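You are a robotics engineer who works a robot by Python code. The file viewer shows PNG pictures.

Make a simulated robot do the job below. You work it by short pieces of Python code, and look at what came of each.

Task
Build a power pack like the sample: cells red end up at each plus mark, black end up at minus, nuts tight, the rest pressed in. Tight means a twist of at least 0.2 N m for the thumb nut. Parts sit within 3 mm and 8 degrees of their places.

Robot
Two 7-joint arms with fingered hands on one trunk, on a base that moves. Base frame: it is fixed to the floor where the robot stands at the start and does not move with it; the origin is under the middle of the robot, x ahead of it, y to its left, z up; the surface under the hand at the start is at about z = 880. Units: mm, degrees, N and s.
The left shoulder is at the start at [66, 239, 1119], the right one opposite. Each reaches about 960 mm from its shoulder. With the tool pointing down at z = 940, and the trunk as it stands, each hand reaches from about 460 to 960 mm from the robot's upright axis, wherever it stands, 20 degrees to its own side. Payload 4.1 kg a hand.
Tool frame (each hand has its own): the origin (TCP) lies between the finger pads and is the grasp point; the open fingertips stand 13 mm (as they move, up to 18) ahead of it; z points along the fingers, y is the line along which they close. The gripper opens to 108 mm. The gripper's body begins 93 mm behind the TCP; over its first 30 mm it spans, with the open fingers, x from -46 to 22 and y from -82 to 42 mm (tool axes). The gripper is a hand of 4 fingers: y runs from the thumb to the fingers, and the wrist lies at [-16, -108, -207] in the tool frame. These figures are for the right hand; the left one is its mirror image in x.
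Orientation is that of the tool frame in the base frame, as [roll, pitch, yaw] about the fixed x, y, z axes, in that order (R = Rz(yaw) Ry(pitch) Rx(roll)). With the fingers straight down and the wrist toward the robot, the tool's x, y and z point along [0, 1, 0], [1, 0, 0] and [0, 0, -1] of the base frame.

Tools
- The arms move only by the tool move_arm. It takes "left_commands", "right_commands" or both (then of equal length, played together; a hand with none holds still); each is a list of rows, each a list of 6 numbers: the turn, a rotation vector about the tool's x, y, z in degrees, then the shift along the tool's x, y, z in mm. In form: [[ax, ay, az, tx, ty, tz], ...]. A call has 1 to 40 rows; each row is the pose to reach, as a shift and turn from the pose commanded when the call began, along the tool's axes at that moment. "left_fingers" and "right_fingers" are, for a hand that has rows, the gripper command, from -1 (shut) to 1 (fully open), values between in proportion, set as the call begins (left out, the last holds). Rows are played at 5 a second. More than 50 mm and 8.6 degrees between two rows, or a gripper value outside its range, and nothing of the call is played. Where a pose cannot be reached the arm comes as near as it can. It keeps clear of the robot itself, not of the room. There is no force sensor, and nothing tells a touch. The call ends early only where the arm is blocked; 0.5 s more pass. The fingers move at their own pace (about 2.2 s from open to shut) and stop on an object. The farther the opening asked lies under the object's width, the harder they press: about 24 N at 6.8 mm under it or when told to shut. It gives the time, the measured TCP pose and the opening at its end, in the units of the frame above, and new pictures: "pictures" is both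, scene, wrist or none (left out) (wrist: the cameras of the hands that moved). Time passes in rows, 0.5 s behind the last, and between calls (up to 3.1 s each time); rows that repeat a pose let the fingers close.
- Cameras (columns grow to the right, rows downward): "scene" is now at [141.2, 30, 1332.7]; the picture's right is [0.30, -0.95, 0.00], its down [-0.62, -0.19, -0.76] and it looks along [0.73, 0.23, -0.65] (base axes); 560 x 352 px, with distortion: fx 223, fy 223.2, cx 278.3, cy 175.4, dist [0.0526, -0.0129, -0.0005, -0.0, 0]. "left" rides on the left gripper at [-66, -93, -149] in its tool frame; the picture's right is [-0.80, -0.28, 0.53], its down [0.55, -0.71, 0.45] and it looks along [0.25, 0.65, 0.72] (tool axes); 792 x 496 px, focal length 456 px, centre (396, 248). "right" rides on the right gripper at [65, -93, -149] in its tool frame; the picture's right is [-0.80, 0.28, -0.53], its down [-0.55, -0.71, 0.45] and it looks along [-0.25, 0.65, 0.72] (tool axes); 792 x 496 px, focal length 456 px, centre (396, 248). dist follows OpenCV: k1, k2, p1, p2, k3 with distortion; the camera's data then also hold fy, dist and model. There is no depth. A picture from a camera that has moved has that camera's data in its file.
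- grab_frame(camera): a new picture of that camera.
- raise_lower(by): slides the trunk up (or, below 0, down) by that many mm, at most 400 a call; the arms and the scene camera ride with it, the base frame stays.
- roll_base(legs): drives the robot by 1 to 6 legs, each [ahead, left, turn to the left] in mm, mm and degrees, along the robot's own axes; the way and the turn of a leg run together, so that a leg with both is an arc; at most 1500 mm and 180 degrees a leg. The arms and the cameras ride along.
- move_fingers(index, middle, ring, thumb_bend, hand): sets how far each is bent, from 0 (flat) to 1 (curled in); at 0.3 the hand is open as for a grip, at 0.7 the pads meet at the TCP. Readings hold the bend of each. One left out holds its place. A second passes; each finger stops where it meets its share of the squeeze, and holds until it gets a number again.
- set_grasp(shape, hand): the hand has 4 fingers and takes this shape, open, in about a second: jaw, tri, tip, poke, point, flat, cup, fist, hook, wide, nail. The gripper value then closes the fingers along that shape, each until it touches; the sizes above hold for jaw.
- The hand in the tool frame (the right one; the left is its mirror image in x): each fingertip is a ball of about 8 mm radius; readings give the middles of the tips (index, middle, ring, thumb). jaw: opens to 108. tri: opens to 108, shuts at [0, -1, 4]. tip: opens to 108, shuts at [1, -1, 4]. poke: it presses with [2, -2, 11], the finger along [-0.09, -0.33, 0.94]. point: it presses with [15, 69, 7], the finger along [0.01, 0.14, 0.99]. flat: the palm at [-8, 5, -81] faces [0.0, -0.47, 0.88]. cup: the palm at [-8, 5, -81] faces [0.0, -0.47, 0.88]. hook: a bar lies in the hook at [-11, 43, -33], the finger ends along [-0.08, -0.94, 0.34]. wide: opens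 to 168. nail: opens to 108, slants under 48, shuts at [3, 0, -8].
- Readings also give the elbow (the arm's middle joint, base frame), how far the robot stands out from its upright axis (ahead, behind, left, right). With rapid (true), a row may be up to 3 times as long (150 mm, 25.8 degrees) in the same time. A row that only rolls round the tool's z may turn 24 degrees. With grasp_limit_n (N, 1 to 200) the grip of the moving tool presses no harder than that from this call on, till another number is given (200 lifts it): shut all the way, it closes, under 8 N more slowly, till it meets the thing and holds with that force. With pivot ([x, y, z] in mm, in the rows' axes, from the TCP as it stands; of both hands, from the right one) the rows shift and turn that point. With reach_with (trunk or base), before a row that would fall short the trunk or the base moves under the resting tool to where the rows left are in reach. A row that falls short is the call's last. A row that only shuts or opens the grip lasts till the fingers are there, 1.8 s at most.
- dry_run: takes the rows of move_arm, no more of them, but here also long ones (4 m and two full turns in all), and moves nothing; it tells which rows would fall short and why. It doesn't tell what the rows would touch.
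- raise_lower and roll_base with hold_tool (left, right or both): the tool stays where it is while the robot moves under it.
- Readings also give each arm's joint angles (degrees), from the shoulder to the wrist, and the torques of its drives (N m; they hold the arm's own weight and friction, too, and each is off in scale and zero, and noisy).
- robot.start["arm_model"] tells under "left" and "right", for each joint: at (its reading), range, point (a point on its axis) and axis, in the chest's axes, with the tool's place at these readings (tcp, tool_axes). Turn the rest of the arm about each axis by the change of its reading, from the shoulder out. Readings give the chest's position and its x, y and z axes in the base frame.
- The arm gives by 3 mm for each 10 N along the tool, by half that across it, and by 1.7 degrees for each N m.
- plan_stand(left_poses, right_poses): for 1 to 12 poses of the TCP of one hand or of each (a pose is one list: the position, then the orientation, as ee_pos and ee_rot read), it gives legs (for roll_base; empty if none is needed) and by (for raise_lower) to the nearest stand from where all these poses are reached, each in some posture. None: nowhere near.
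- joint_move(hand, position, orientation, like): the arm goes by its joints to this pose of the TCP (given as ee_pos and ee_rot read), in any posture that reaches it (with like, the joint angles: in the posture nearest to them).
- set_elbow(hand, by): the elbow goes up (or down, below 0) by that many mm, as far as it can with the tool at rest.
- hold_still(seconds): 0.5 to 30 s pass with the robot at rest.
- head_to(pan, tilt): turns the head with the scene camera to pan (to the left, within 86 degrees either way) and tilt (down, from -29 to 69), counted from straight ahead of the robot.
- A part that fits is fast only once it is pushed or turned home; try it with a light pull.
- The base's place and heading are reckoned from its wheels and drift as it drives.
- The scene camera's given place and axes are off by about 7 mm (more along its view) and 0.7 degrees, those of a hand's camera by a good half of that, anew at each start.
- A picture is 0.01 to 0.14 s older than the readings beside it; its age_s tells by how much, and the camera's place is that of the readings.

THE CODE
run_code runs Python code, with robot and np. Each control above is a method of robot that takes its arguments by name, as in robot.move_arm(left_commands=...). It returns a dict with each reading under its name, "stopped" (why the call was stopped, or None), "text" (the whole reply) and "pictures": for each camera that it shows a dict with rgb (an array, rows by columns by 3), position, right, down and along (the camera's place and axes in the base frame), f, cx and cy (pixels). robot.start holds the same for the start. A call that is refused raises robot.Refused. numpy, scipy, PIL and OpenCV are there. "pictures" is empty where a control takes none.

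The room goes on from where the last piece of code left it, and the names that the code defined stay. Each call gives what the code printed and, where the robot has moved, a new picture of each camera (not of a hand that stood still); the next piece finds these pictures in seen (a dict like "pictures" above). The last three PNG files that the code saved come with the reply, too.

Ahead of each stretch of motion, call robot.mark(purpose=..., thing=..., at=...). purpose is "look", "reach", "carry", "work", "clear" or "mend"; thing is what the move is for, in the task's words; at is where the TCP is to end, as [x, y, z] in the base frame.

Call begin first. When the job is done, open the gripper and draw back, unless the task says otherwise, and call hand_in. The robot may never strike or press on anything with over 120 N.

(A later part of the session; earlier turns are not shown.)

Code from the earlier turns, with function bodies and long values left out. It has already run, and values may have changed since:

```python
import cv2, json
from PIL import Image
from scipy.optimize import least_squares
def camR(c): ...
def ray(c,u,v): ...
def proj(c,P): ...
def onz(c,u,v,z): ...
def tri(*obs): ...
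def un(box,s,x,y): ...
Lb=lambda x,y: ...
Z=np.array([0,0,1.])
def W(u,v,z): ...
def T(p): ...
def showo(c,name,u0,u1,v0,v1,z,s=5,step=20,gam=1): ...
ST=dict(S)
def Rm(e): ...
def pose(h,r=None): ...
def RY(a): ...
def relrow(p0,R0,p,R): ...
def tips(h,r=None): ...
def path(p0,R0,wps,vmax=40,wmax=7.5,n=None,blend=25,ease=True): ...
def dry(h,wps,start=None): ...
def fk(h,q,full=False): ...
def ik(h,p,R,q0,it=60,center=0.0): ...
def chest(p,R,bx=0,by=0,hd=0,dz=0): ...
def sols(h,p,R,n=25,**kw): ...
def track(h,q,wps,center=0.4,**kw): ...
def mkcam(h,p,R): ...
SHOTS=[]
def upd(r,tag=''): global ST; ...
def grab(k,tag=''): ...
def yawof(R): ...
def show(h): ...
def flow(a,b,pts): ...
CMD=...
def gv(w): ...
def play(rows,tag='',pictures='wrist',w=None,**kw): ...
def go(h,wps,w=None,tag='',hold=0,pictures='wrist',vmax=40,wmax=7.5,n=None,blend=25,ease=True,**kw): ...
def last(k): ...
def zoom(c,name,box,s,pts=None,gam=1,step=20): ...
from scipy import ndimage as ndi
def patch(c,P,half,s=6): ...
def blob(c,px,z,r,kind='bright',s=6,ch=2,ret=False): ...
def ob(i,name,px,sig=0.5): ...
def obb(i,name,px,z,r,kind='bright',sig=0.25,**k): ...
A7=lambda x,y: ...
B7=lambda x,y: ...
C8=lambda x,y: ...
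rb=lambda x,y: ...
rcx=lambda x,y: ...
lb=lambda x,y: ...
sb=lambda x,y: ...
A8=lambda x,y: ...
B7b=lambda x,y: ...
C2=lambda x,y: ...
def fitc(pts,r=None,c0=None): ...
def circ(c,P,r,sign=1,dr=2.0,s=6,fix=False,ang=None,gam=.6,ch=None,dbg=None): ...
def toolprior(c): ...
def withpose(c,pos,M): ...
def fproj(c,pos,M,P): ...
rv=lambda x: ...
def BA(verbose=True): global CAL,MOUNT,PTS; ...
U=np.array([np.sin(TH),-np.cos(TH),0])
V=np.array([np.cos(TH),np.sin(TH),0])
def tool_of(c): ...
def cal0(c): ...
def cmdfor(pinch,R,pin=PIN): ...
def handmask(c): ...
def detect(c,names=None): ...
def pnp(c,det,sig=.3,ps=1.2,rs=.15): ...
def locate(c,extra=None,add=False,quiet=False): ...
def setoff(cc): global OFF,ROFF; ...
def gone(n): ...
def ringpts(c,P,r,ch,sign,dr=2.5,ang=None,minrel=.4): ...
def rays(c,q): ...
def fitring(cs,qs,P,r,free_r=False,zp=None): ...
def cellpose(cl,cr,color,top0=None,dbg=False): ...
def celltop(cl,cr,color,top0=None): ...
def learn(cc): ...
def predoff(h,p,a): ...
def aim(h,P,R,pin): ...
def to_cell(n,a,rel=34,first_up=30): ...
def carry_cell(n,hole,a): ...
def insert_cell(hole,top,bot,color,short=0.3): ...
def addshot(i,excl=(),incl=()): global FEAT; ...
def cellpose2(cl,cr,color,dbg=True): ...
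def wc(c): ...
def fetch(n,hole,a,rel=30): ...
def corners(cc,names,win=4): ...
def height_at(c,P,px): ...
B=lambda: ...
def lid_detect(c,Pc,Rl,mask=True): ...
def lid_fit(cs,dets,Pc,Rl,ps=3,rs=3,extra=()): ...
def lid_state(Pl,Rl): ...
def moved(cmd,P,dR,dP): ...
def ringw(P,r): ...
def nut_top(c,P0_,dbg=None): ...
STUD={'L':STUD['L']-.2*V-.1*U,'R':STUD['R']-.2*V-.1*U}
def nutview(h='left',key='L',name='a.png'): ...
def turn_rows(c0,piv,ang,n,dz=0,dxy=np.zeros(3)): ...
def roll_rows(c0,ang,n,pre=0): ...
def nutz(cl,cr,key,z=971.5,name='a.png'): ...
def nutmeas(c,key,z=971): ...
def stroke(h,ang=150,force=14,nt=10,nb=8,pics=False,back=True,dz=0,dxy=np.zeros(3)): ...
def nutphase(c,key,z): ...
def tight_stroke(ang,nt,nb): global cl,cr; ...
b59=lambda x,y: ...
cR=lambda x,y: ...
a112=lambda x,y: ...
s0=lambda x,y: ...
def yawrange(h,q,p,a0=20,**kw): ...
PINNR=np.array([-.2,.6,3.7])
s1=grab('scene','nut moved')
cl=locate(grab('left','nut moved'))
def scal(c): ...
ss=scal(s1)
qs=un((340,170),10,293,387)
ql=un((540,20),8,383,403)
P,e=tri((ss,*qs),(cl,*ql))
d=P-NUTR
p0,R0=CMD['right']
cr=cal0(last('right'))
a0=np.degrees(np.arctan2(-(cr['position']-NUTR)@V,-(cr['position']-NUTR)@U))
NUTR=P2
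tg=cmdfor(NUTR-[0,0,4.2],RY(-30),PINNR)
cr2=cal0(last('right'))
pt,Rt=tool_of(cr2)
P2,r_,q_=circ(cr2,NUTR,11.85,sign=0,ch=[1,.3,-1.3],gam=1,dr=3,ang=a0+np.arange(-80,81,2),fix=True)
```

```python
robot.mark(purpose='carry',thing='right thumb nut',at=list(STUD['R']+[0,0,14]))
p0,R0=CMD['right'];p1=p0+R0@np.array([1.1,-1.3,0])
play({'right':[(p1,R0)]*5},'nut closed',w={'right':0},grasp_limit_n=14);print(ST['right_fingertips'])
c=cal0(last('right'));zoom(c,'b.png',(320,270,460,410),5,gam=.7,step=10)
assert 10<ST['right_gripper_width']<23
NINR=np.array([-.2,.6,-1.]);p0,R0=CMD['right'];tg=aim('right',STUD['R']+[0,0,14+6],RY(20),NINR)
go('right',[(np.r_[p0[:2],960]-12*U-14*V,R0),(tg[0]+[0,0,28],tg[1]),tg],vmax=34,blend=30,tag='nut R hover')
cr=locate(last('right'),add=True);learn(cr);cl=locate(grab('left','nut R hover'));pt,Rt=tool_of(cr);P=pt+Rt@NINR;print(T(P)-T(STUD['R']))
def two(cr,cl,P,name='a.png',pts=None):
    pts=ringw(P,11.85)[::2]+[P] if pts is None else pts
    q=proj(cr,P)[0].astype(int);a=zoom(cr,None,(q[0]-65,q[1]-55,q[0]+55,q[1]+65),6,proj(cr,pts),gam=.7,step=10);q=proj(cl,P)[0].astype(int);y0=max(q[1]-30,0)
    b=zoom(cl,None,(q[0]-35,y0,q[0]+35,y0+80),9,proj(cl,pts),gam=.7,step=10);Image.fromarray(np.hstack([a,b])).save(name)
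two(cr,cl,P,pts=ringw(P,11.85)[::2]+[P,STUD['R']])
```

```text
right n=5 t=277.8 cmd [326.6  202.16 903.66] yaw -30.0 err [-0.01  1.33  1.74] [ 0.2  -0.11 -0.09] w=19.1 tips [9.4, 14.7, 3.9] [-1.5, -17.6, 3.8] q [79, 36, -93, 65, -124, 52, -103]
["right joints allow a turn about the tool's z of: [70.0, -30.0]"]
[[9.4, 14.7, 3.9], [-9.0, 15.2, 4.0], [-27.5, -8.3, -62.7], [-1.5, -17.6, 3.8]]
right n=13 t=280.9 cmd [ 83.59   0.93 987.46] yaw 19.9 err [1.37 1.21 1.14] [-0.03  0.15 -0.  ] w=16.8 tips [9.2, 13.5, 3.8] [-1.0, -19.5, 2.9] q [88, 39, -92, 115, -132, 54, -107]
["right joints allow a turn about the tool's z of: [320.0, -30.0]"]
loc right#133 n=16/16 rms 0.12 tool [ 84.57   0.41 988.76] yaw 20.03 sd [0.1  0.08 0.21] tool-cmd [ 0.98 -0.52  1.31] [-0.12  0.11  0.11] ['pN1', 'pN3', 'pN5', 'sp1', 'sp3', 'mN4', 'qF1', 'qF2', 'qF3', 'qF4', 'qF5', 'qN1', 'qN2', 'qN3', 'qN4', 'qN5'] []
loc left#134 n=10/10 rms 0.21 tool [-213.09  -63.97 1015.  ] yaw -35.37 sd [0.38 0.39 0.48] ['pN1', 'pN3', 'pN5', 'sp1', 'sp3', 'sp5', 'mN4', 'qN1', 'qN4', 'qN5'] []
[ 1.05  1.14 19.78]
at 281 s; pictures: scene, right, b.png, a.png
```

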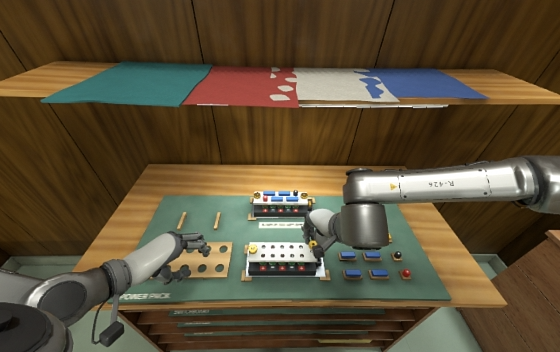

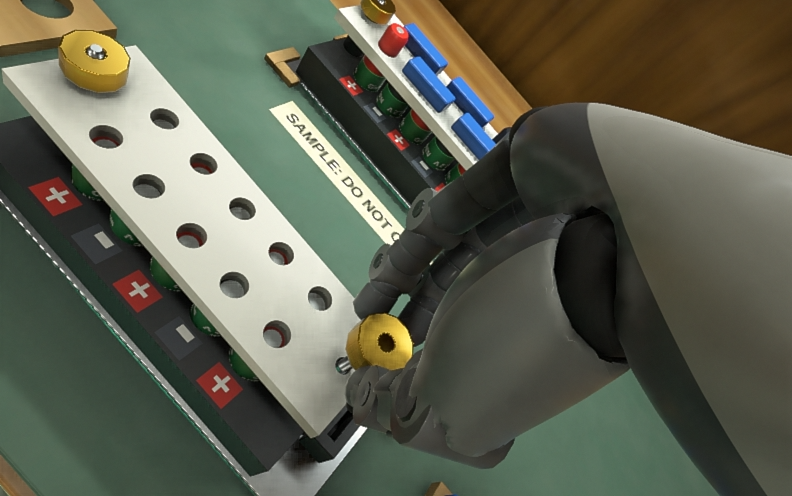

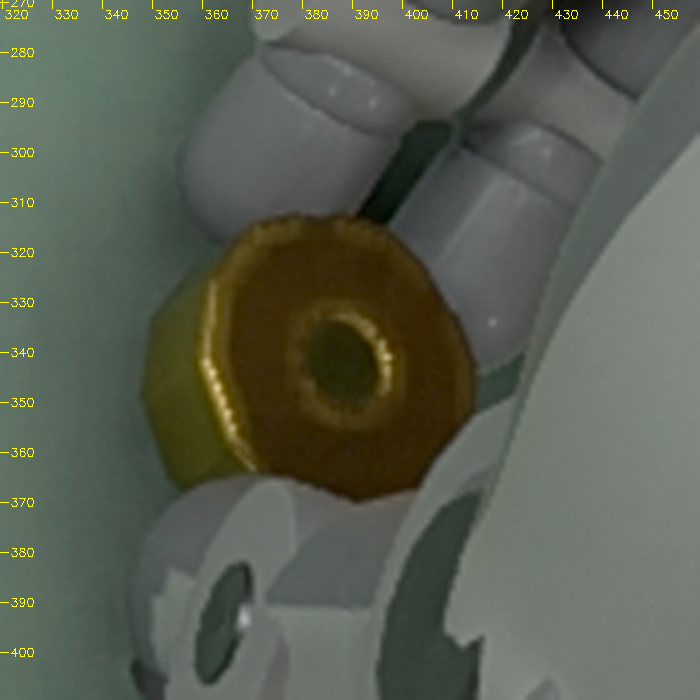

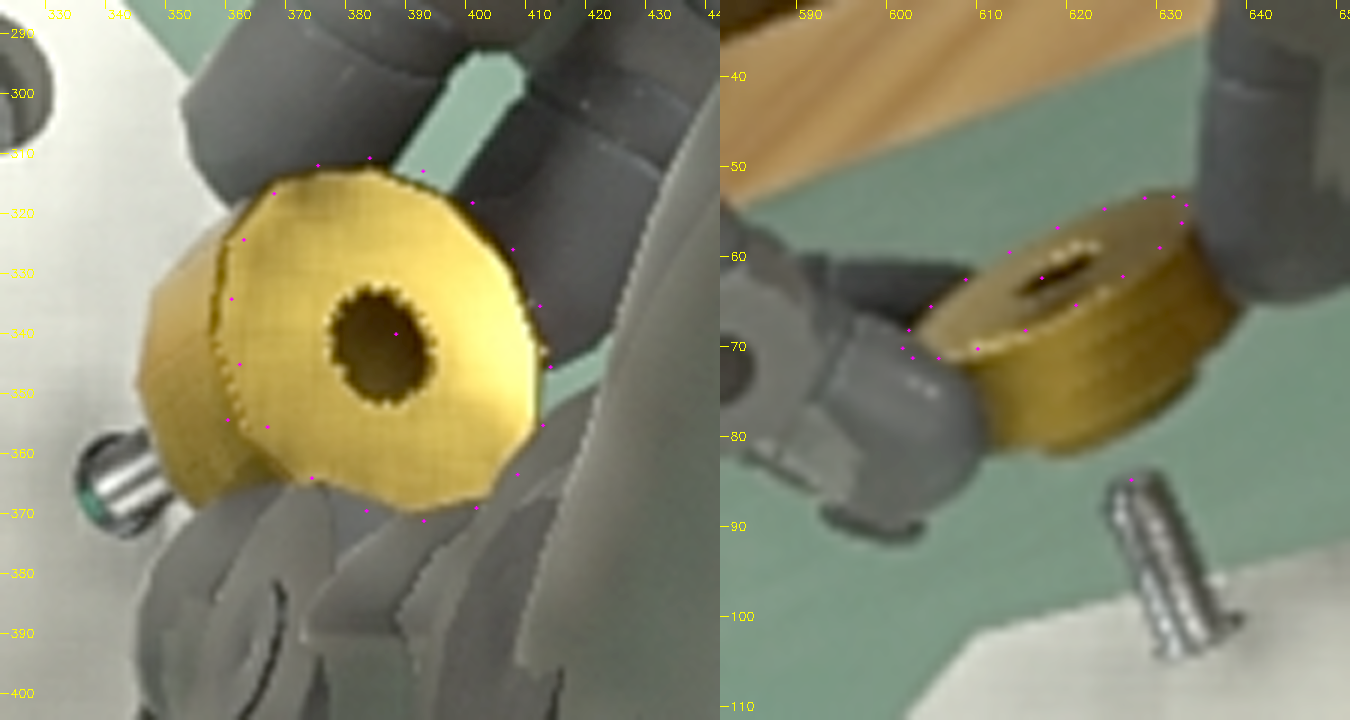

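```python
P,e=tri((cr,386.3,341.7),(cl,619.0,61.7));print(T(P)-T(STUD['R']),e,Rt.T@(P-pt));NINR=Rt.T@(P-pt)
d=STUD['R']-P;h=-d[2]-14;d[2]=0;p0,R0=CMD['right']
robot.mark(purpose='work',thing='right thumb nut',at=list(STUD['R']))
play({'right':[(p0+d-[0,0,z],R0) for z in (h-3,h-1,h+1.5,h+3.5)]},'nut R on')
def nutviewR():
    cr=locate(last('right'),quiet=True);cl=locate(grab('left','nut R'),quiet=True);pt,Rt=tool_of(cr);P=pt+Rt@NINR
    print('tool-cmd',T(pt)-T(CMD['right'][0]),'nut(pred)-stud tip',T(P)-T(STUD['R']));two(cr,cl,P);return cr,cl,P
cr,cl,P=nutviewR()
```

```text
[ 0.78 -0.4  20.03] [0.11 0.11] [ 0.58 -0.75 -1.24]
right n=4 t=282.2 cmd [ 82.81   1.34 977.93] yaw 19.9 err [2.31 0.02 5.17] [ 0.06  0.18 -0.  ] w=18.3 tips [9.2, 13.5, 3.8] [-1.0, -17.6, 2.9] q [87, 39, -92, 115, -133, 54, -106]
["right joints allow a turn about the tool's z of: [320.0, -30.0]"]
tool-cmd [ 0.88 -1.47  3.77] nut(pred)-stud tip [-0.09 -0.95 12.96]
at 282 s; pictures: scene, right, a.png
```

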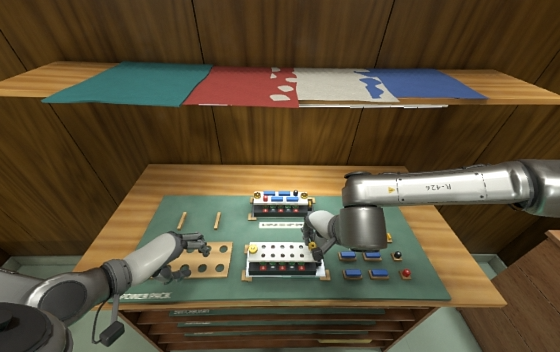

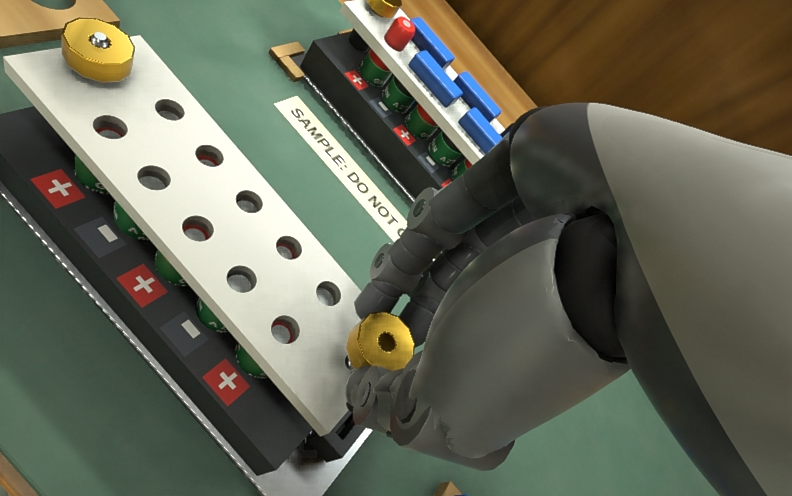

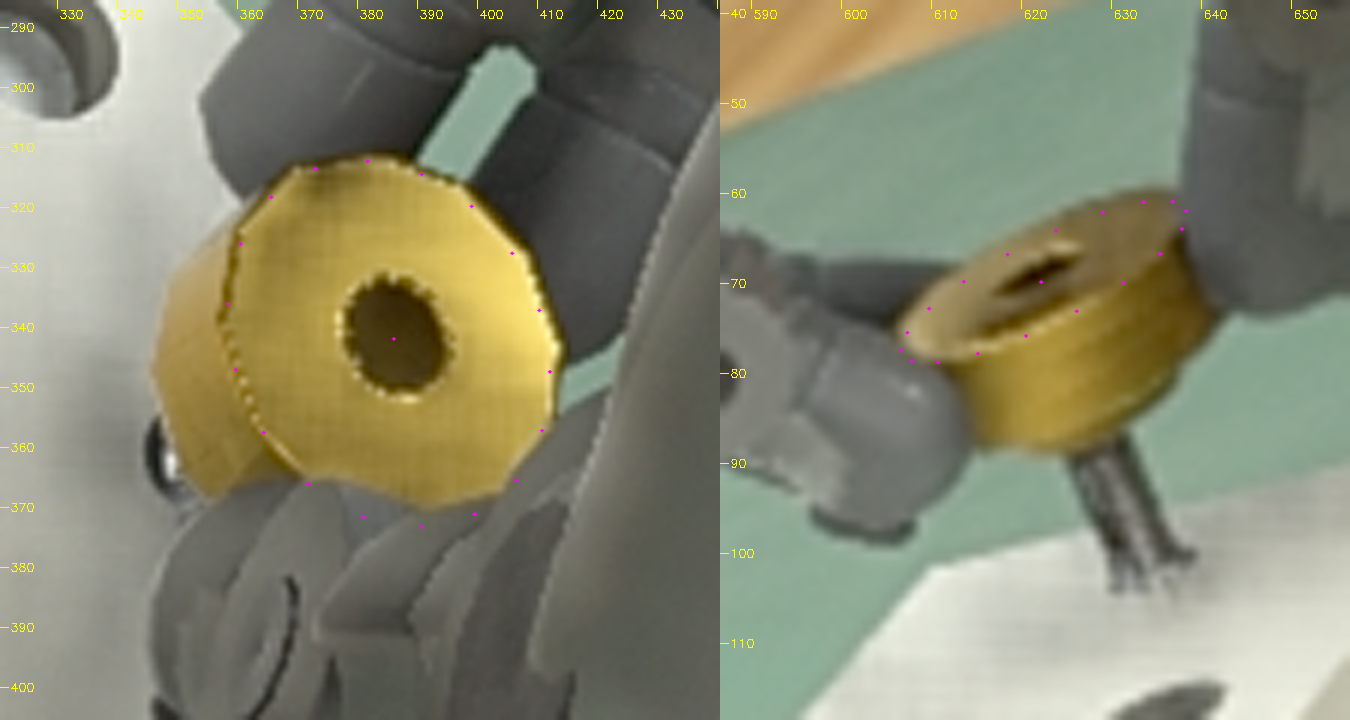

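```python
p0,R0=CMD['right'];d=.05*U+.85*V
play({'right':[(p0+d*f+[0,0,z],R0) for f,z in ((.5,2.6),(1,2.8),(1,1.5),(1,-.5))]},'nut R on2')
cr,cl,P=nutviewR()
```

```text
right n=4 t=283.5 cmd [ 82.86   2.19 977.43] yaw 19.9 err [0.01 0.32 1.67] [-0.03  0.15 -0.  ] w=16.3 tips [11.4, 13.5, 4.7] [-1.0, -17.6, 2.9] q [87, 39, -92, 115, -133, 54, -106]
["right joints allow a turn about the tool's z of: [320.0, -30.0]"]
tool-cmd [ 0.68 -1.72  2.4 ] nut(pred)-stud tip [-0.24 -0.35 11.1 ]
at 283 s; pictures: scene, a.png
```

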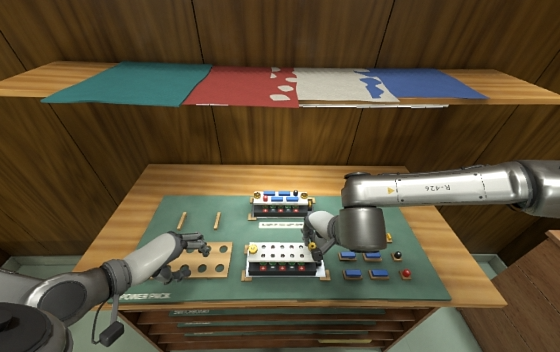

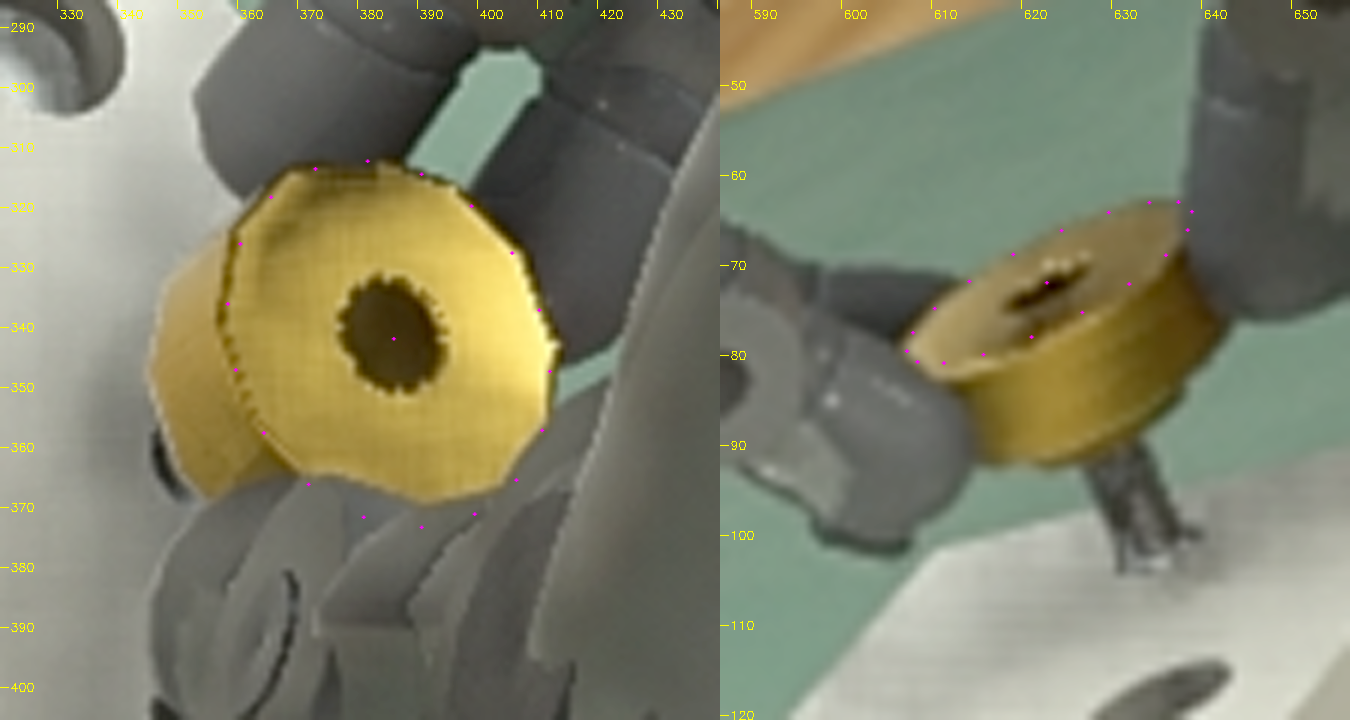

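```python
p0,R0=CMD['right'];d=.2*U+.35*V
play({'right':[(p0+d-[0,0,z],R0) for z in (1.5,4.5,7.5,9.5,10.5)]},'nut R on3')
cr,cl,P=nutviewR()
rows=roll_rows(CMD['right'],-150,10);print(dry('right',rows+roll_rows(rows[-1],150,8)).split('\n')[0])
```

```text
right n=5 t=285.0 cmd [ 83.06   2.54 966.93] yaw 19.9 err [0.63 1.18 2.77] [ 0.06  0.18 -0.  ] w=17.8 tips [8.8, 13.8, 4.2] [-0.6, -19.1, 2.7] q [86, 38, -93, 114, -134, 54, -106]
["right joints allow a turn about the tool's z of: [320.0, -30.0]"]
tool-cmd [ 0.68 -1.07  2.85] nut(pred)-stud tip [-0.04  0.65  1.04]
every row is in reach
at 285 s; pictures: scene, right, a.png
```

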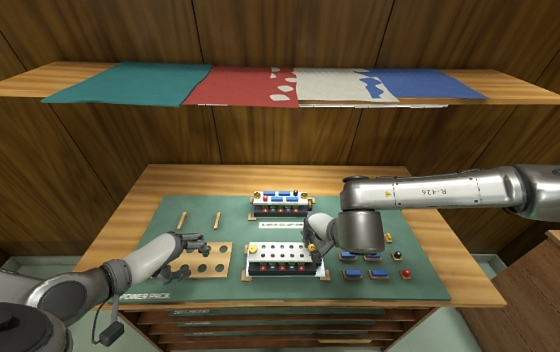

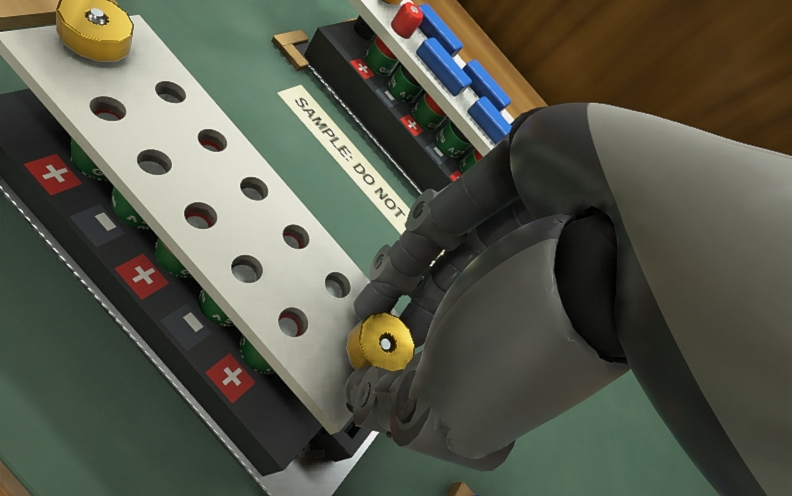

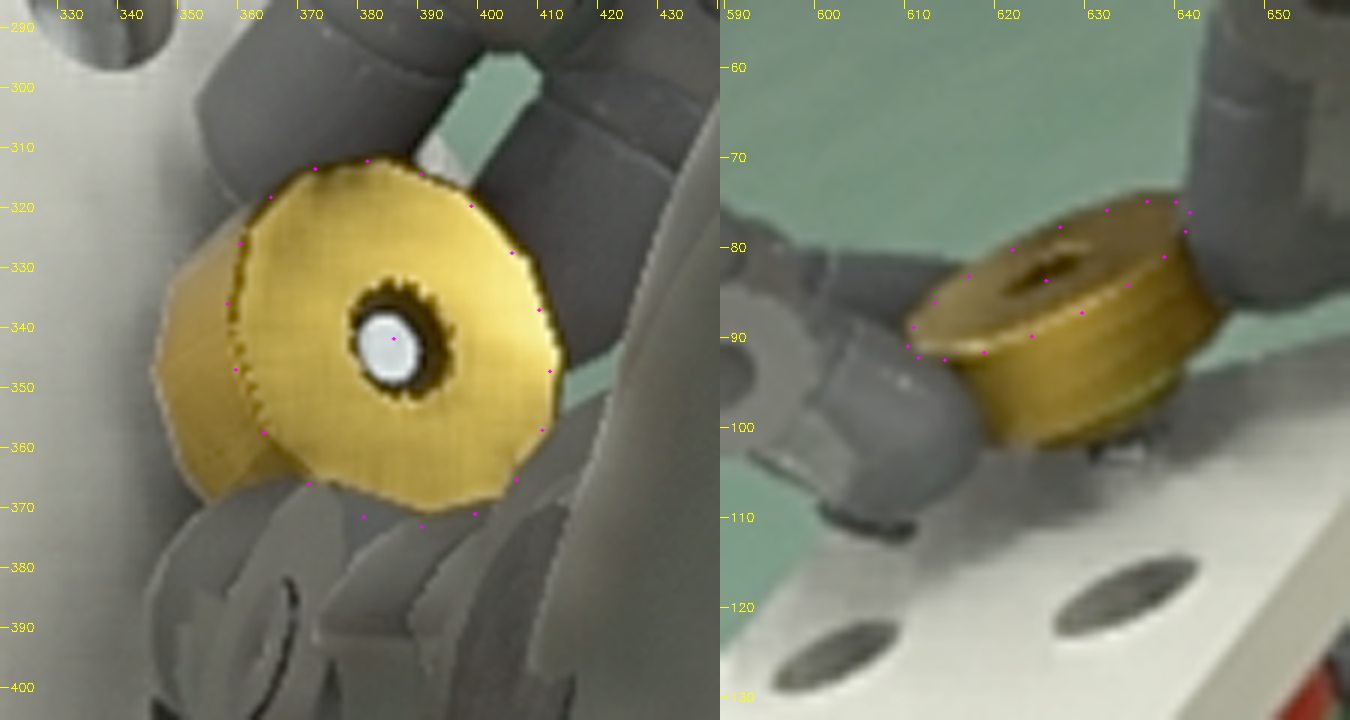

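```python
def lookR(z):
    global cr,cl
    cr=locate(last('right'),quiet=True);zz=nutmeas(cr,'R',z);print('  nut z',zz,nutphase(cr,'R',zz[0]),'tool',T(tool_of(cr)[0]),yawof(tool_of(cr)[1]).round(2));return zz[0]
c0=(CMD['right'][0]-.9*V-.1*U-[0,0,.2],CMD['right'][1])
play({'right':roll_rows(c0,-150,11,pre=1)},'turn')
print(ST['right_elbow'])
play({'right':roll_rows(CMD['right'],162,9,pre=2)},'back',w={'right':34})
z=lookR(971.4)
cl=locate(grab('left','nut R'),quiet=True);two(cr,cl,np.r_[STUD['R'][:2],z])
```

```text
right n=12 t=287.9 cmd [ 82.96   1.64 966.73] yaw -130.1 err [ 0.62 -0.83  2.17] [ 0.1  -0.29  0.1 ] w=17.5 tips [8.8, 13.8, 4.2] [0.4, -18.7, 2.0] q [90, 12, -97, 70, -79, 104, 6]
["right joints allow a turn about the tool's z of: [170.0, -290.0]"]
[570.0, -166.0, 1300.7]
right n=11 t=291.4 cmd [ 82.96   1.64 966.73] yaw 31.9 err [ 0.74 -0.45  1.57] [ 0.35 -0.31  0.3 ] w=33.7 tips [9.3, 23.9, 3.9] [-2.5, -24.1, 3.2] q [109, 30, -118, 114, -143, 30, -86]
["right joints allow a turn about the tool's z of: [330.0, -120.0]"]
  nut z (np.float64(971.93), np.float64(0.19), np.float64(0.86)) (np.float64(16.4), np.float64(0.18)) tool [ 83.26  -0.39 968.24] 32.41
at 291 s; pictures: scene, right, a.png
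```

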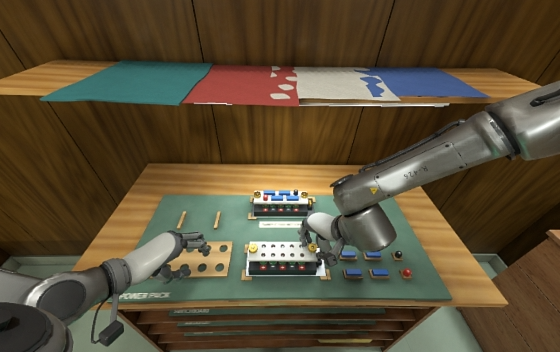

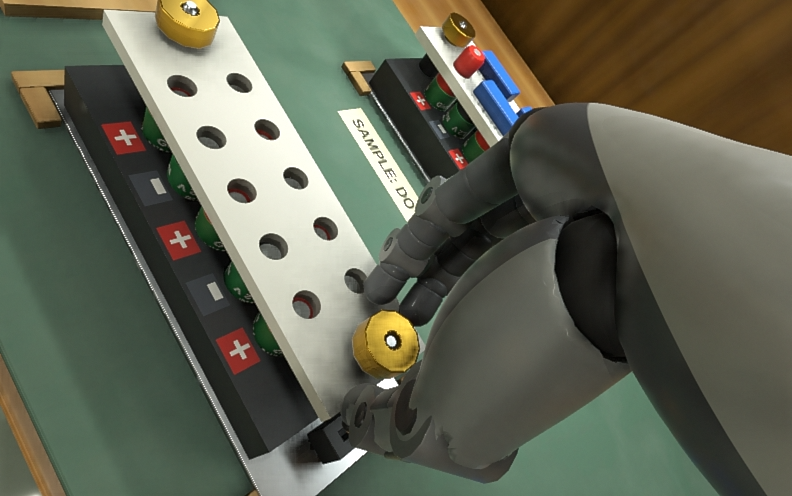

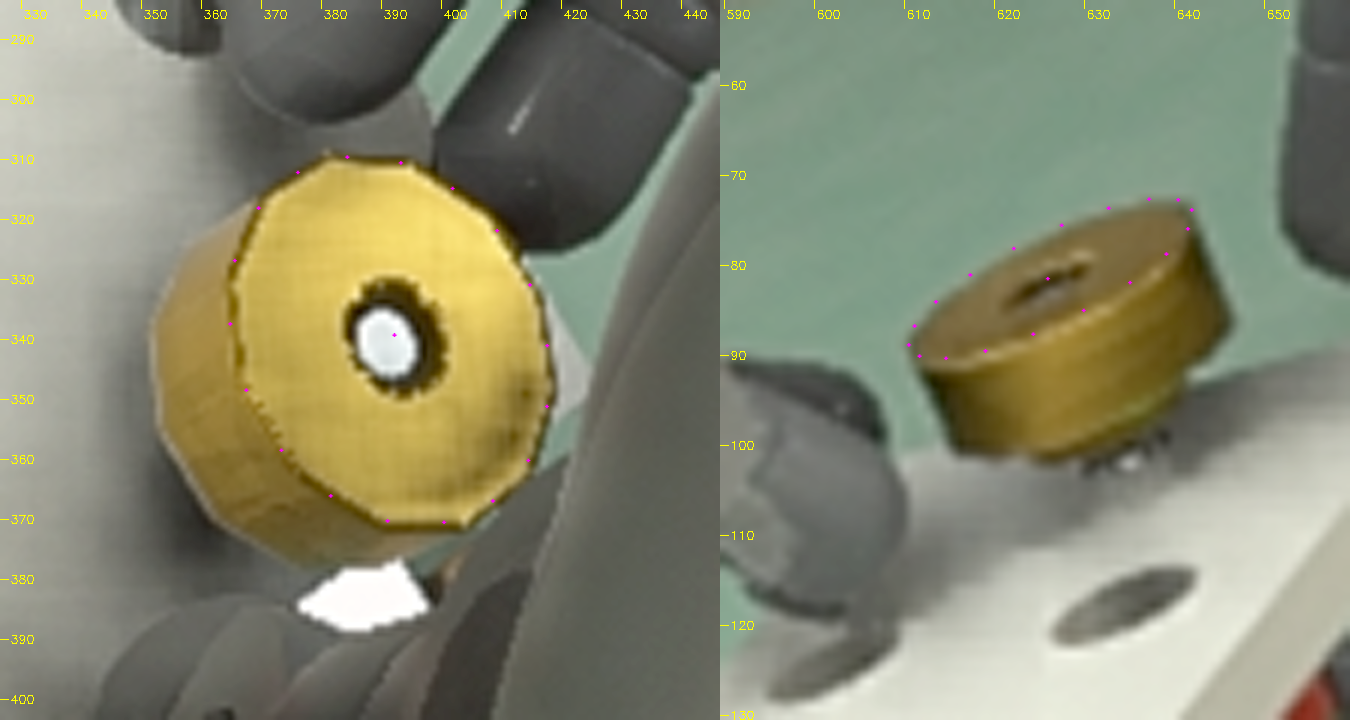

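```python
def strokeR(ang=162,force=14,dz=0,nt=11,nb=9,pics='none'):
    c0=(CMD['right'][0]+Z*dz,CMD['right'][1]);r1=roll_rows(c0,-ang,nt,pre=4);r2=roll_rows(r1[-1],ang,nb,pre=2)
    t=dry('right',r1+r2).split('\n')[0];assert 'every row' in t,t
    play({'right':r1},'turn',pics,w={'right':0},grasp_limit_n=force)
    play({'right':r2},'back',w={'right':34})
for k in range(4):
    strokeR(dz=-.1);z=lookR(z-.45)
```

```text
right n=15 t=295.7 cmd [ 82.96   1.64 966.63] yaw -130.1 err [ 1.28 -0.1   1.17] [-0.05 -0.16 -0.3 ] w=16.1 tips [9.9, 12.7, 4.3] [-1.1, -18.3, 3.0] q [91, 11, -99, 70, -77, 102, 6]
["right joints allow a turn about the tool's z of: [160.0, -280.0]"]
right n=11 t=299.1 cmd [ 82.96   1.64 966.63] yaw 31.9 err [ 0.36 -0.33  1.67] [ 0.35 -0.31  0.4 ] w=33.5 tips [9.3, 25.1, 5.5] [-2.4, -25.7, 3.3] q [110, 29, -119, 114, -144, 29, -84]
["right joints allow a turn about the tool's z of: [330.0, -120.0]"]
  nut z (np.float64(971.37), np.float64(0.19), np.float64(0.92)) (np.float64(8.0), np.float64(0.15)) tool [ 82.94  -0.27 968.6 ] 32.41
right n=15 t=303.5 cmd [ 82.96   1.64 966.53] yaw -130.1 err [ 0.3  -0.2   1.37] [ 0.07  0.13 -0.2 ] w=15.7 tips [9.5, 15.2, 5.1] [-0.4, -17.9, 3.3] q [90, 12, -98, 70, -79, 103, 6]
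["right joints allow a turn about the tool's z of: [170.0, -280.0]"]
right n=11 t=307.2 cmd [ 82.96   1.64 966.53] yaw 31.9 err [ 0.3  -0.2   1.47] [ 0.11 -0.11  0.4 ] w=36.0 tips [9.3, 24.1, 4.5] [-2.3, -26.1, 3.2] q [109, 30, -119, 113, -143, 29, -85]
["right joints allow a turn about the tool's z of: [330.0, -120.0]"]
  nut z (np.float64(971.01), np.float64(0.23), np.float64(0.95)) (np.float64(26.6), np.float64(0.16)) tool [ 82.86  -0.08 968.23] 32.57
right n=15 t=311.7 cmd [ 82.96   1.64 966.43] yaw -130.1 err [-0.44  1.72  0.97] [-0.05 -0.16 -0.3 ] w=15.4 tips [10.6, 13.7, 4.3] [0.3, -17.6, 2.5] q [91, 11, -100, 69, -77, 102, 6]
["right joints allow a turn about the tool's z of: [160.0, -280.0]"]
right n=11 t=316.0 cmd [ 82.96   1.64 966.43] yaw 31.9 err [-0.41  1.82  0.47] [0.   0.06 0.1 ] w=35.8 tips [9.1, 24.3, 3.6] [-2.4, -25.7, 2.9] q [109, 29, -119, 113, -145, 29, -83]
["right joints allow a turn about the tool's z of: [330.0, -120.0]"]
  nut z (np.float64(970.54), np.float64(0.17), np.float64(0.93)) (np.float64(20.3), np.float64(0.17)) tool [ 83.23   0.53 967.65] 32.24
right n=15 t=320.1 cmd [ 82.96   1.64 966.33] yaw -130.1 err [-0.02  0.43  1.47] [ 0.    0.06 -0.1 ] w=16.7 tips [9.3, 15.4, 5.6] [0.7, -17.9, 2.8] q [91, 11, -100, 70, -77, 101, 5]
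["right joints allow a turn about the tool's z of: [160.0, -290.0]"]
right n=11 t=323.8 cmd [ 82.96   1.64 966.33] yaw 31.9 err [2.16 0.67 1.27] [ 0.35 -0.31  0.2 ] w=34.9 tips [10.7, 25.2, 5.4] [-2.3, -25.4, 2.9] q [109, 29, -119, 113, -145, 30, -83]
["right joints allow a turn about the tool's z of: [330.0, -120.0]"]
  nut z (np.float64(970.09), np.float64(0.22), np.float64(0.98)) (np.float64(9.8), np.float64(0.15)) tool [ 84.02   0.49 967.69] 32.23
at 324 s; pictures: scene
```

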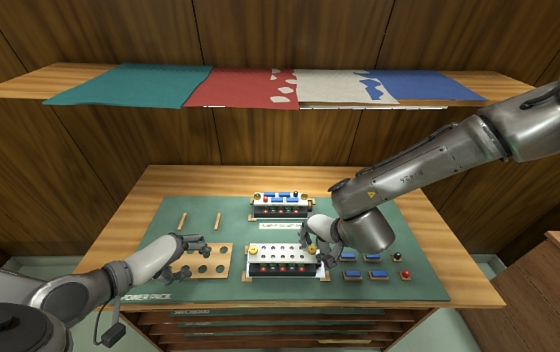

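```python
for k in range(4):
    strokeR(dz=-.1,force=14 if k<2 else 200,pics='wrist' if k==3 else 'none');z=lookR(z-.45)
cl=locate(grab('left','nut R'),quiet=True);two(cr,cl,np.r_[STUD['R'][:2],z])
```

```text
right n=15 t=328.1 cmd [ 82.96   1.64 966.23] yaw -130.1 err [-0.5   0.59  0.97] [-0.14  0.04 -0.  ] w=16.1 tips [10.1, 14.8, 3.5] [-0.2, -17.3, 1.8] q [91, 11, -100, 69, -77, 101, 5]
["right joints allow a turn about the tool's z of: [160.0, -290.0]"]
right n=11 t=332.0 cmd [ 82.96   1.64 966.23] yaw 31.9 err [-0.18 -0.04  0.47] [ 0.19 -0.06 -0.1 ] w=35.1 tips [9.6, 24.0, 4.8] [-1.9, -26.1, 2.6] q [108, 29, -119, 113, -145, 30, -83]
["right joints allow a turn about the tool's z of: [330.0, -120.0]"]
  nut z (np.float64(969.74), np.float64(0.21), np.float64(0.98)) (np.float64(7.2), np.float64(0.15)) tool [ 83.22   0.22 966.82] 31.95
right n=15 t=336.5 cmd [ 82.96   1.64 966.13] yaw -130.1 err [ 0.2  -0.17  0.17] [-0.19 -0.17 -0.1 ] w=16.2 tips [9.7, 15.0, 4.0] [-0.3, -17.4, 3.3] q [92, 11, -100, 69, -77, 101, 5]
["right joints allow a turn about the tool's z of: [160.0, -290.0]"]
right n=11 t=340.2 cmd [ 82.96   1.64 966.13] yaw 31.9 err [ 1.78  0.16 -0.33] [ 0.38 -0.18  0.4 ] w=35.5 tips [9.0, 24.1, 4.0] [-1.8, -26.1, 2.4] q [109, 29, -119, 113, -145, 30, -84]
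["right joints allow a turn about the tool's z of: [330.0, -120.0]"]
  nut z (np.float64(969.26), np.float64(0.23), np.float64(0.95)) (np.float64(23.2), np.float64(0.14)) tool [ 83.63   0.76 967.07] 32.44
right n=15 t=344.5 cmd [ 82.96   1.64 966.03] yaw -130.1 err [-1.76  0.58  0.07] [-0.04 -0.3  -0.2 ] w=13.1 tips [9.7, 13.8, 3.6] [-0.7, -15.7, 2.4] q [91, 11, -100, 69, -77, 101, 6]
["right joints allow a turn about the tool's z of: [160.0, -290.0]"]
right n=11 t=348.2 cmd [ 82.96   1.64 966.03] yaw 31.9 err [ 0.36 -0.96  0.57] [ 0.25 -0.15  0.1 ] w=35.1 tips [9.5, 24.9, 4.1] [-2.4, -25.1, 3.5] q [109, 29, -119, 114, -145, 30, -83]
["right joints allow a turn about the tool's z of: [330.0, -120.0]"]
  nut z (np.float64(968.85), np.float64(0.22), np.float64(0.93)) (np.float64(20.9), np.float64(0.18)) tool [ 83.23  -0.67 967.01] 32.14
right n=15 t=352.5 cmd [ 82.96   1.64 965.93] yaw -130.1 err [0.63 2.11 0.57] [-0.04 -0.3  -0.4 ] w=14.6 tips [9.8, 13.3, 3.7] [-0.4, -16.9, 2.4] q [90, 11, -99, 69, -78, 102, 6]
["right joints allow a turn about the tool's z of: [170.0, -290.0]"]
right n=11 t=356.2 cmd [ 82.96   1.64 965.93] yaw 31.9 err [0.96 0.22 0.47] [-0.03 -0.08  0.1 ] w=33.7 tips [10.7, 25.4, 4.1] [-2.0, -25.9, 2.5] q [109, 29, -119, 113, -145, 30, -83]
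["right joints allow a turn about the tool's z of: [330.0, -120.0]"]
  nut z (np.float64(968.49), np.float64(0.23), np.float64(0.9)) (np.float64(2.8), np.float64(0.16)) tool [ 83.18   0.   966.95] 32.12
at 356 s; pictures: scene, a.png
```

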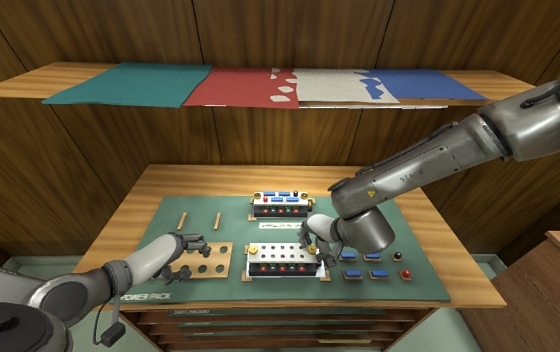

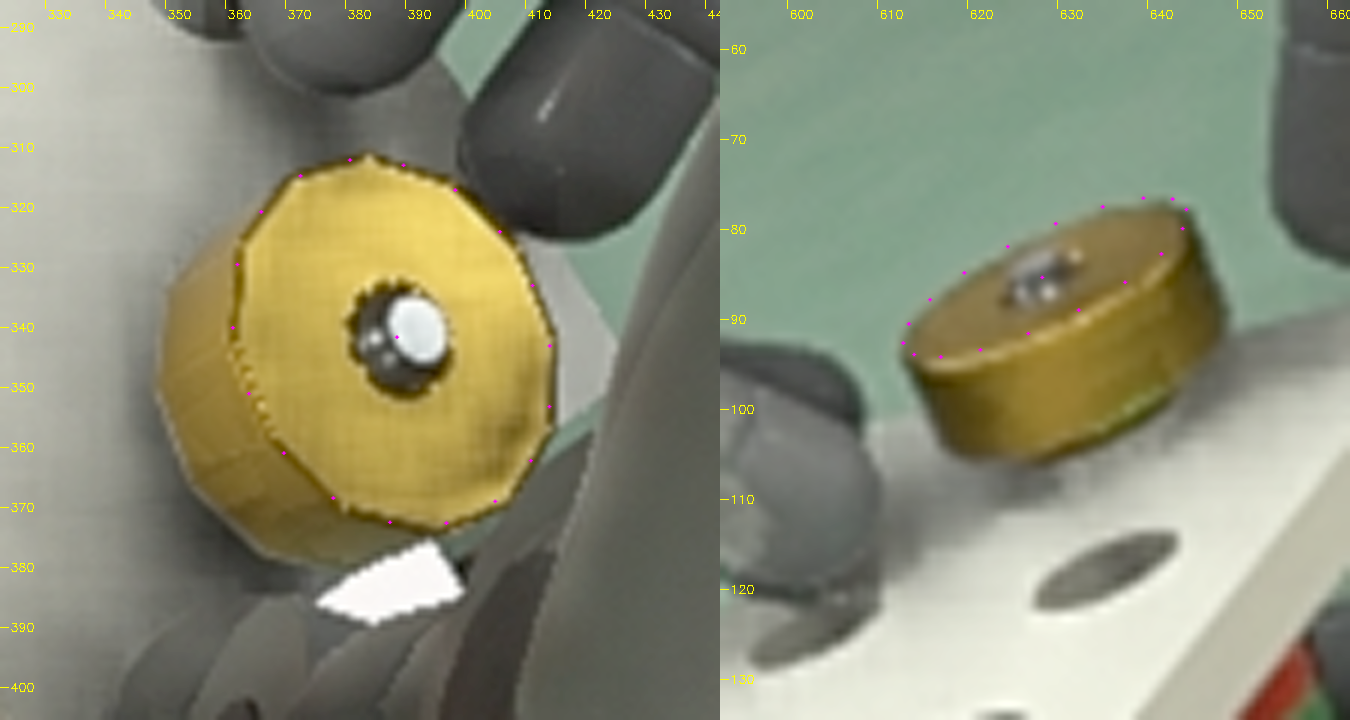

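```python
def inhand():
    c=cal0(last('right'));pt,Rt=tool_of(c);ph=nutphase(c,'R',968.2)
    print('   lag %.2f'%((yawof(Rt)-yawof(CMD['right'][1])+180)%360-180),'phase',ph,ST['right_joint torques'],ST['right_fingertips']);return zoom(c,None,(330,280,440,400),4,gam=.7)
ims=[]
play({'right':roll_rows(CMD['right'],-100,8,pre=4)},'turn',w={'right':0},grasp_limit_n=200);ims.append(inhand())
Image.fromarray(np.hstack(ims)).save('a.png')
```

```text
right n=12 t=360.1 cmd [ 82.96   1.64 965.93] yaw -68.1 err [-0.28  0.94 -0.73] [ 0.41  0.11 -0.  ] w=15.0 tips [12.0, 12.7, 3.8] [-0.5, -16.4, 3.3] q [98, 14, -103, 94, -104, 91, -29]
["right joints allow a turn about the tool's z of: [230.0, -220.0]"]
   lag 0.02 phase (np.float64(24.4), np.float64(0.44)) [21.24, 7.66, 7.46, -0.05, 1.19, 1.21, 0.12] [[12.0, 12.7, 3.8], [-9.7, 16.1, 4.8], [-26.5, -4.2, -71.3], [-0.5, -16.4, 3.3]]
at 360 s; pictures: scene, right, a.png
```

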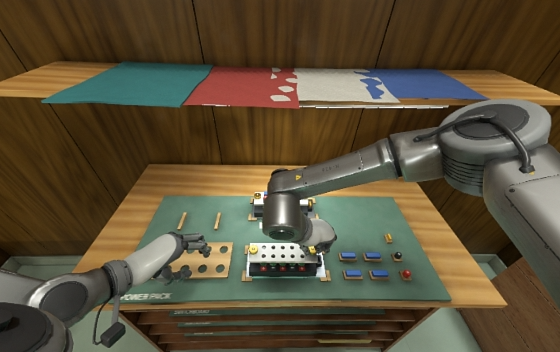

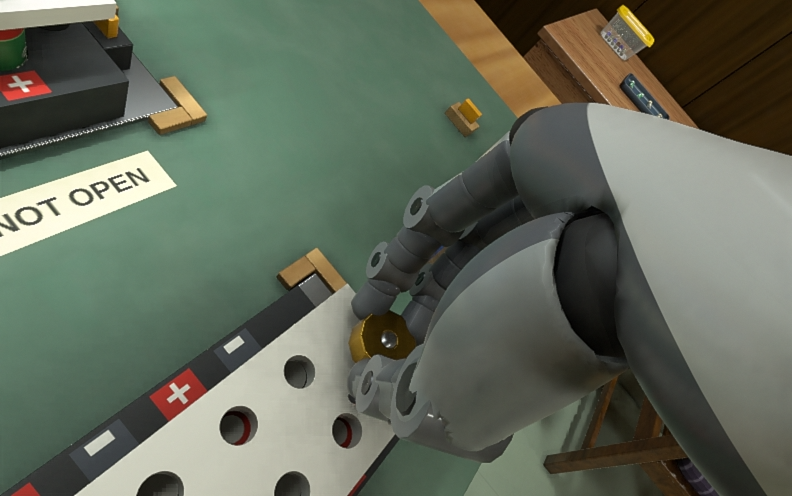

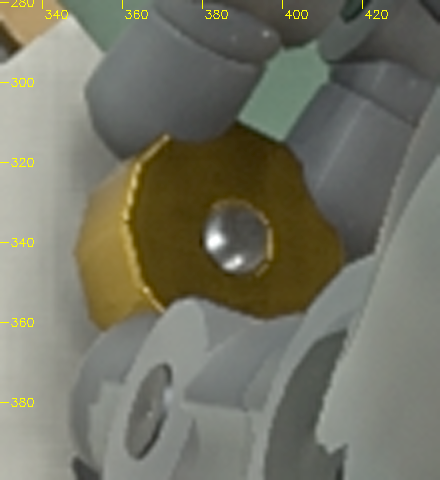

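```python
cA=last('right')
play({'right':roll_rows(CMD['right'],-25,4)},'turn');ims.append(inhand())
Image.fromarray(np.hstack(ims)).save('a.png')
```

```text
right n=4 t=361.4 cmd [ 82.96   1.64 965.93] yaw -93.1 err [-0.41  0.87  0.97] [-0.21 -0.13  0.5 ] w=14.6 tips [10.6, 12.0, 2.8] [-0.5, -16.4, 3.3] q [95, 12, -101, 83, -94, 98, -17]
["right joints allow a turn about the tool's z of: [200.0, -250.0]"]
   lag 0.51 phase (np.float64(27.2), np.float64(0.21)) [21.86, 10.47, 6.8, 0.74, 1.15, 1.91, 0.24] [[10.6, 12.0, 2.8], [-9.3, 14.6, 3.8], [-26.5, -4.2, -71.3], [-0.5, -16.4, 3.3]]
at 361 s; pictures: scene, right, a.png
```

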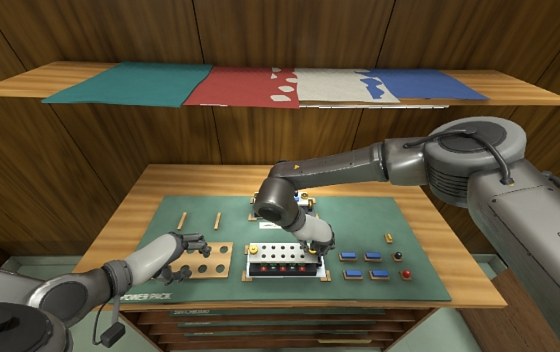

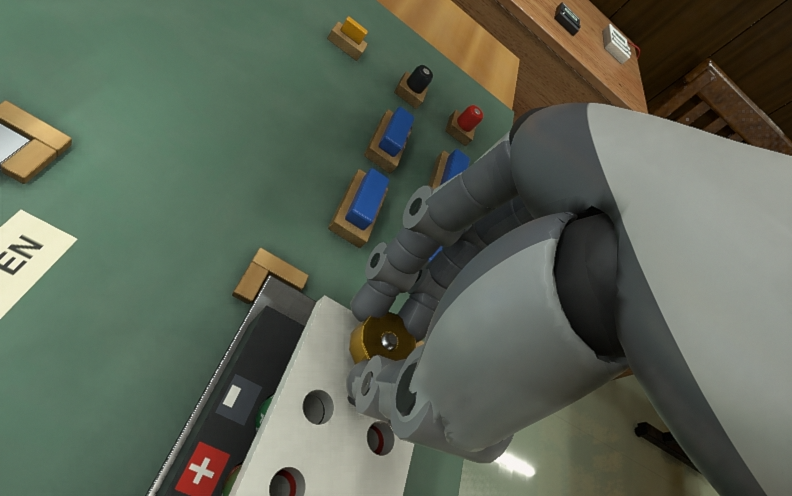

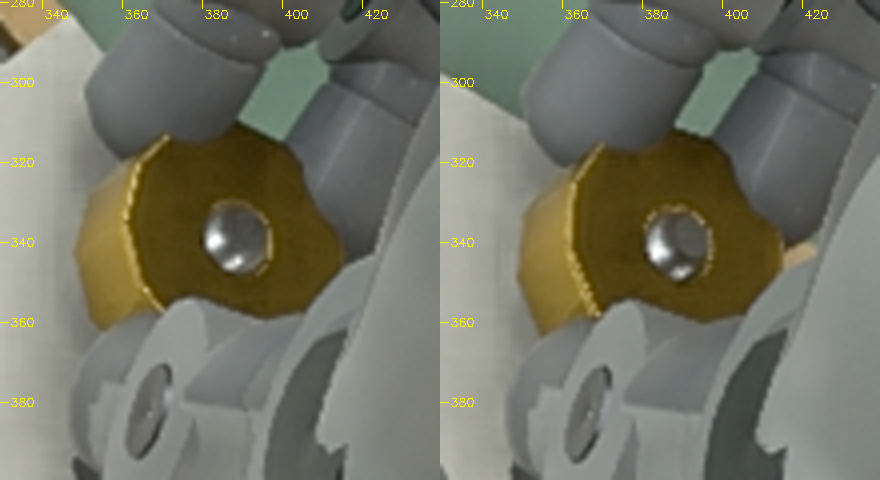

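```python
cB=last('right');tq1=ST['right_joint torques']
robot.mark(purpose='clear',thing='right thumb nut',at=list(CMD['right'][0]))
play({'right':[CMD['right']]*3},'let go R',w={'right':34});cC=last('right');print(np.array(tq1)-ST['right_joint torques'])
def relpose(a,b,zmap):
    ca=cal0(a);ga=cv2.cvtColor(a['rgb'],cv2.COLOR_RGB2GRAY)
    p=cv2.goodFeaturesToTrack(ga,200,.01,7,mask=(1-ndi.binary_dilation(handmask(a),iterations=30)).astype(np.uint8))[:,0];q=flow(a,b,p);X=[]
    for x in p:
        P=onz(ca,*x,954);t=T(P)
        if abs(t[0])<96 and abs(t[1])<29: X.append(P);continue
        P=onz(ca,*x,922.6);t=T(P)
        if abs(t[0])<96 and abs(t[1])<44: X.append(P);continue
        P=onz(ca,*x,900);t=T(P)
        X.append(P if (abs(t[0])<450 and -120<t[1]<280) else onz(ca,*x,300) if ray(ca,*x)[1][2]<-.1 else ca['position']+2000*ray(ca,*x)[1])
    X=np.array(X);p0,R0=tool_of(ca);m=MOUNT[a['cam']]
    def f(x): R=rv(x[3:])@R0;return (fproj(a,p0+x[:3]+R@m[0],R@m[1],X)-q).ravel()
    o=least_squares(f,np.zeros(6),loss='cauchy',f_scale=.3);return o.x,np.median(np.abs(o.fun)),len(p)
print(relpose(cB,cC,None))
c=cal0(cC);print(nutmeas(c,'R',968))
```

```text
right n=3 t=363.2 cmd [ 82.96   1.64 965.93] yaw -93.1 err [0.55 0.56 1.17] [-0.21 -0.13  0.2 ] w=35.3 tips [9.8, 25.1, 4.5] [-1.9, -25.4, 2.9] q [95, 12, -101, 83, -94, 98, -16]
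["right joints allow a turn about the tool's z of: [200.0, -250.0]"]
[-0.33  2.75 -1.16  0.73  0.46  1.22  0.1 ]
(array([-0.37, -1.1 ,  0.6 , -0.02, -0.01, -0.29]), np.float64(0.10605333485946744), 169)
(np.float64(965.07), np.float64(1.12), np.float64(0.76))
at 363 s; pictures: scene, right
```

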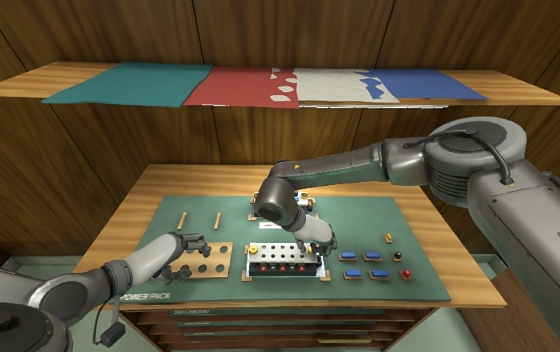

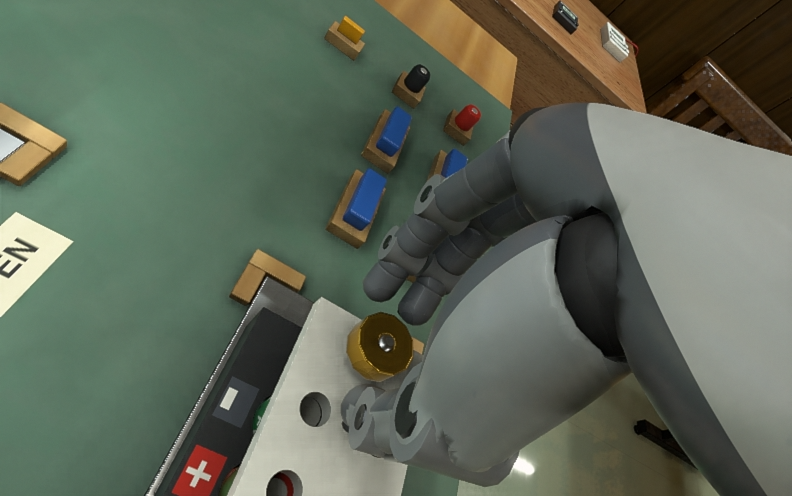

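```python
robot.mark(purpose='work',thing='right thumb nut',at=list(CMD['right'][0]))
c0=(CMD['right'][0]-[0,0,.5]-.5*V,CMD['right'][1])
play({'right':[c0]*5},'grip',w={'right':0},grasp_limit_n=200);ims=[inhand()];cG=last('right')
play({'right':roll_rows(c0,-22,4)},'turn');ims.append(inhand());cH=last('right')
Image.fromarray(np.hstack(ims)).save('a.png')
```

```text
right n=5 t=365.3 cmd [ 82.96   1.14 965.43] yaw -93.1 err [ 0.78 -0.8   0.77] [-0.11 -0.14  0.3 ] w=14.7 tips [10.5, 14.0, 5.0] [-0.2, -16.6, 3.3] q [95, 12, -101, 83, -94, 98, -16]
["right joints allow a turn about the tool's z of: [200.0, -250.0]"]
   lag 0.30 phase (np.float64(15.0), np.float64(0.18)) [22.73, 7.88, 8.81, -1.48, 0.17, 0.58, 0.31] [[10.5, 14.0, 5.0], [-9.1, 12.8, 4.0], [-27.6, -5.8, -68.9], [-0.2, -16.6, 3.3]]
right n=4 t=366.6 cmd [ 82.96   1.14 965.43] yaw -115.1 err [-0.28  2.07  0.87] [-0.17 -0.08  0.1 ] w=13.5 tips [9.9, 12.7, 4.2] [-0.2, -16.6, 3.3] q [92, 11, -99, 74, -85, 102, -4]
["right joints allow a turn about the tool's z of: [180.0, -270.0]"]
   lag 0.17 phase (np.float64(3.9), np.float64(0.18)) [21.2, 7.59, 8.74, -0.06, 1.02, 0.58, 0.24] [[9.9, 12.7, 4.2], [-9.3, 15.1, 3.5], [-26.8, -4.8, -70.8], [-0.2, -16.6, 3.3]]
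at 367 s; pictures: scene, right, a.png
```

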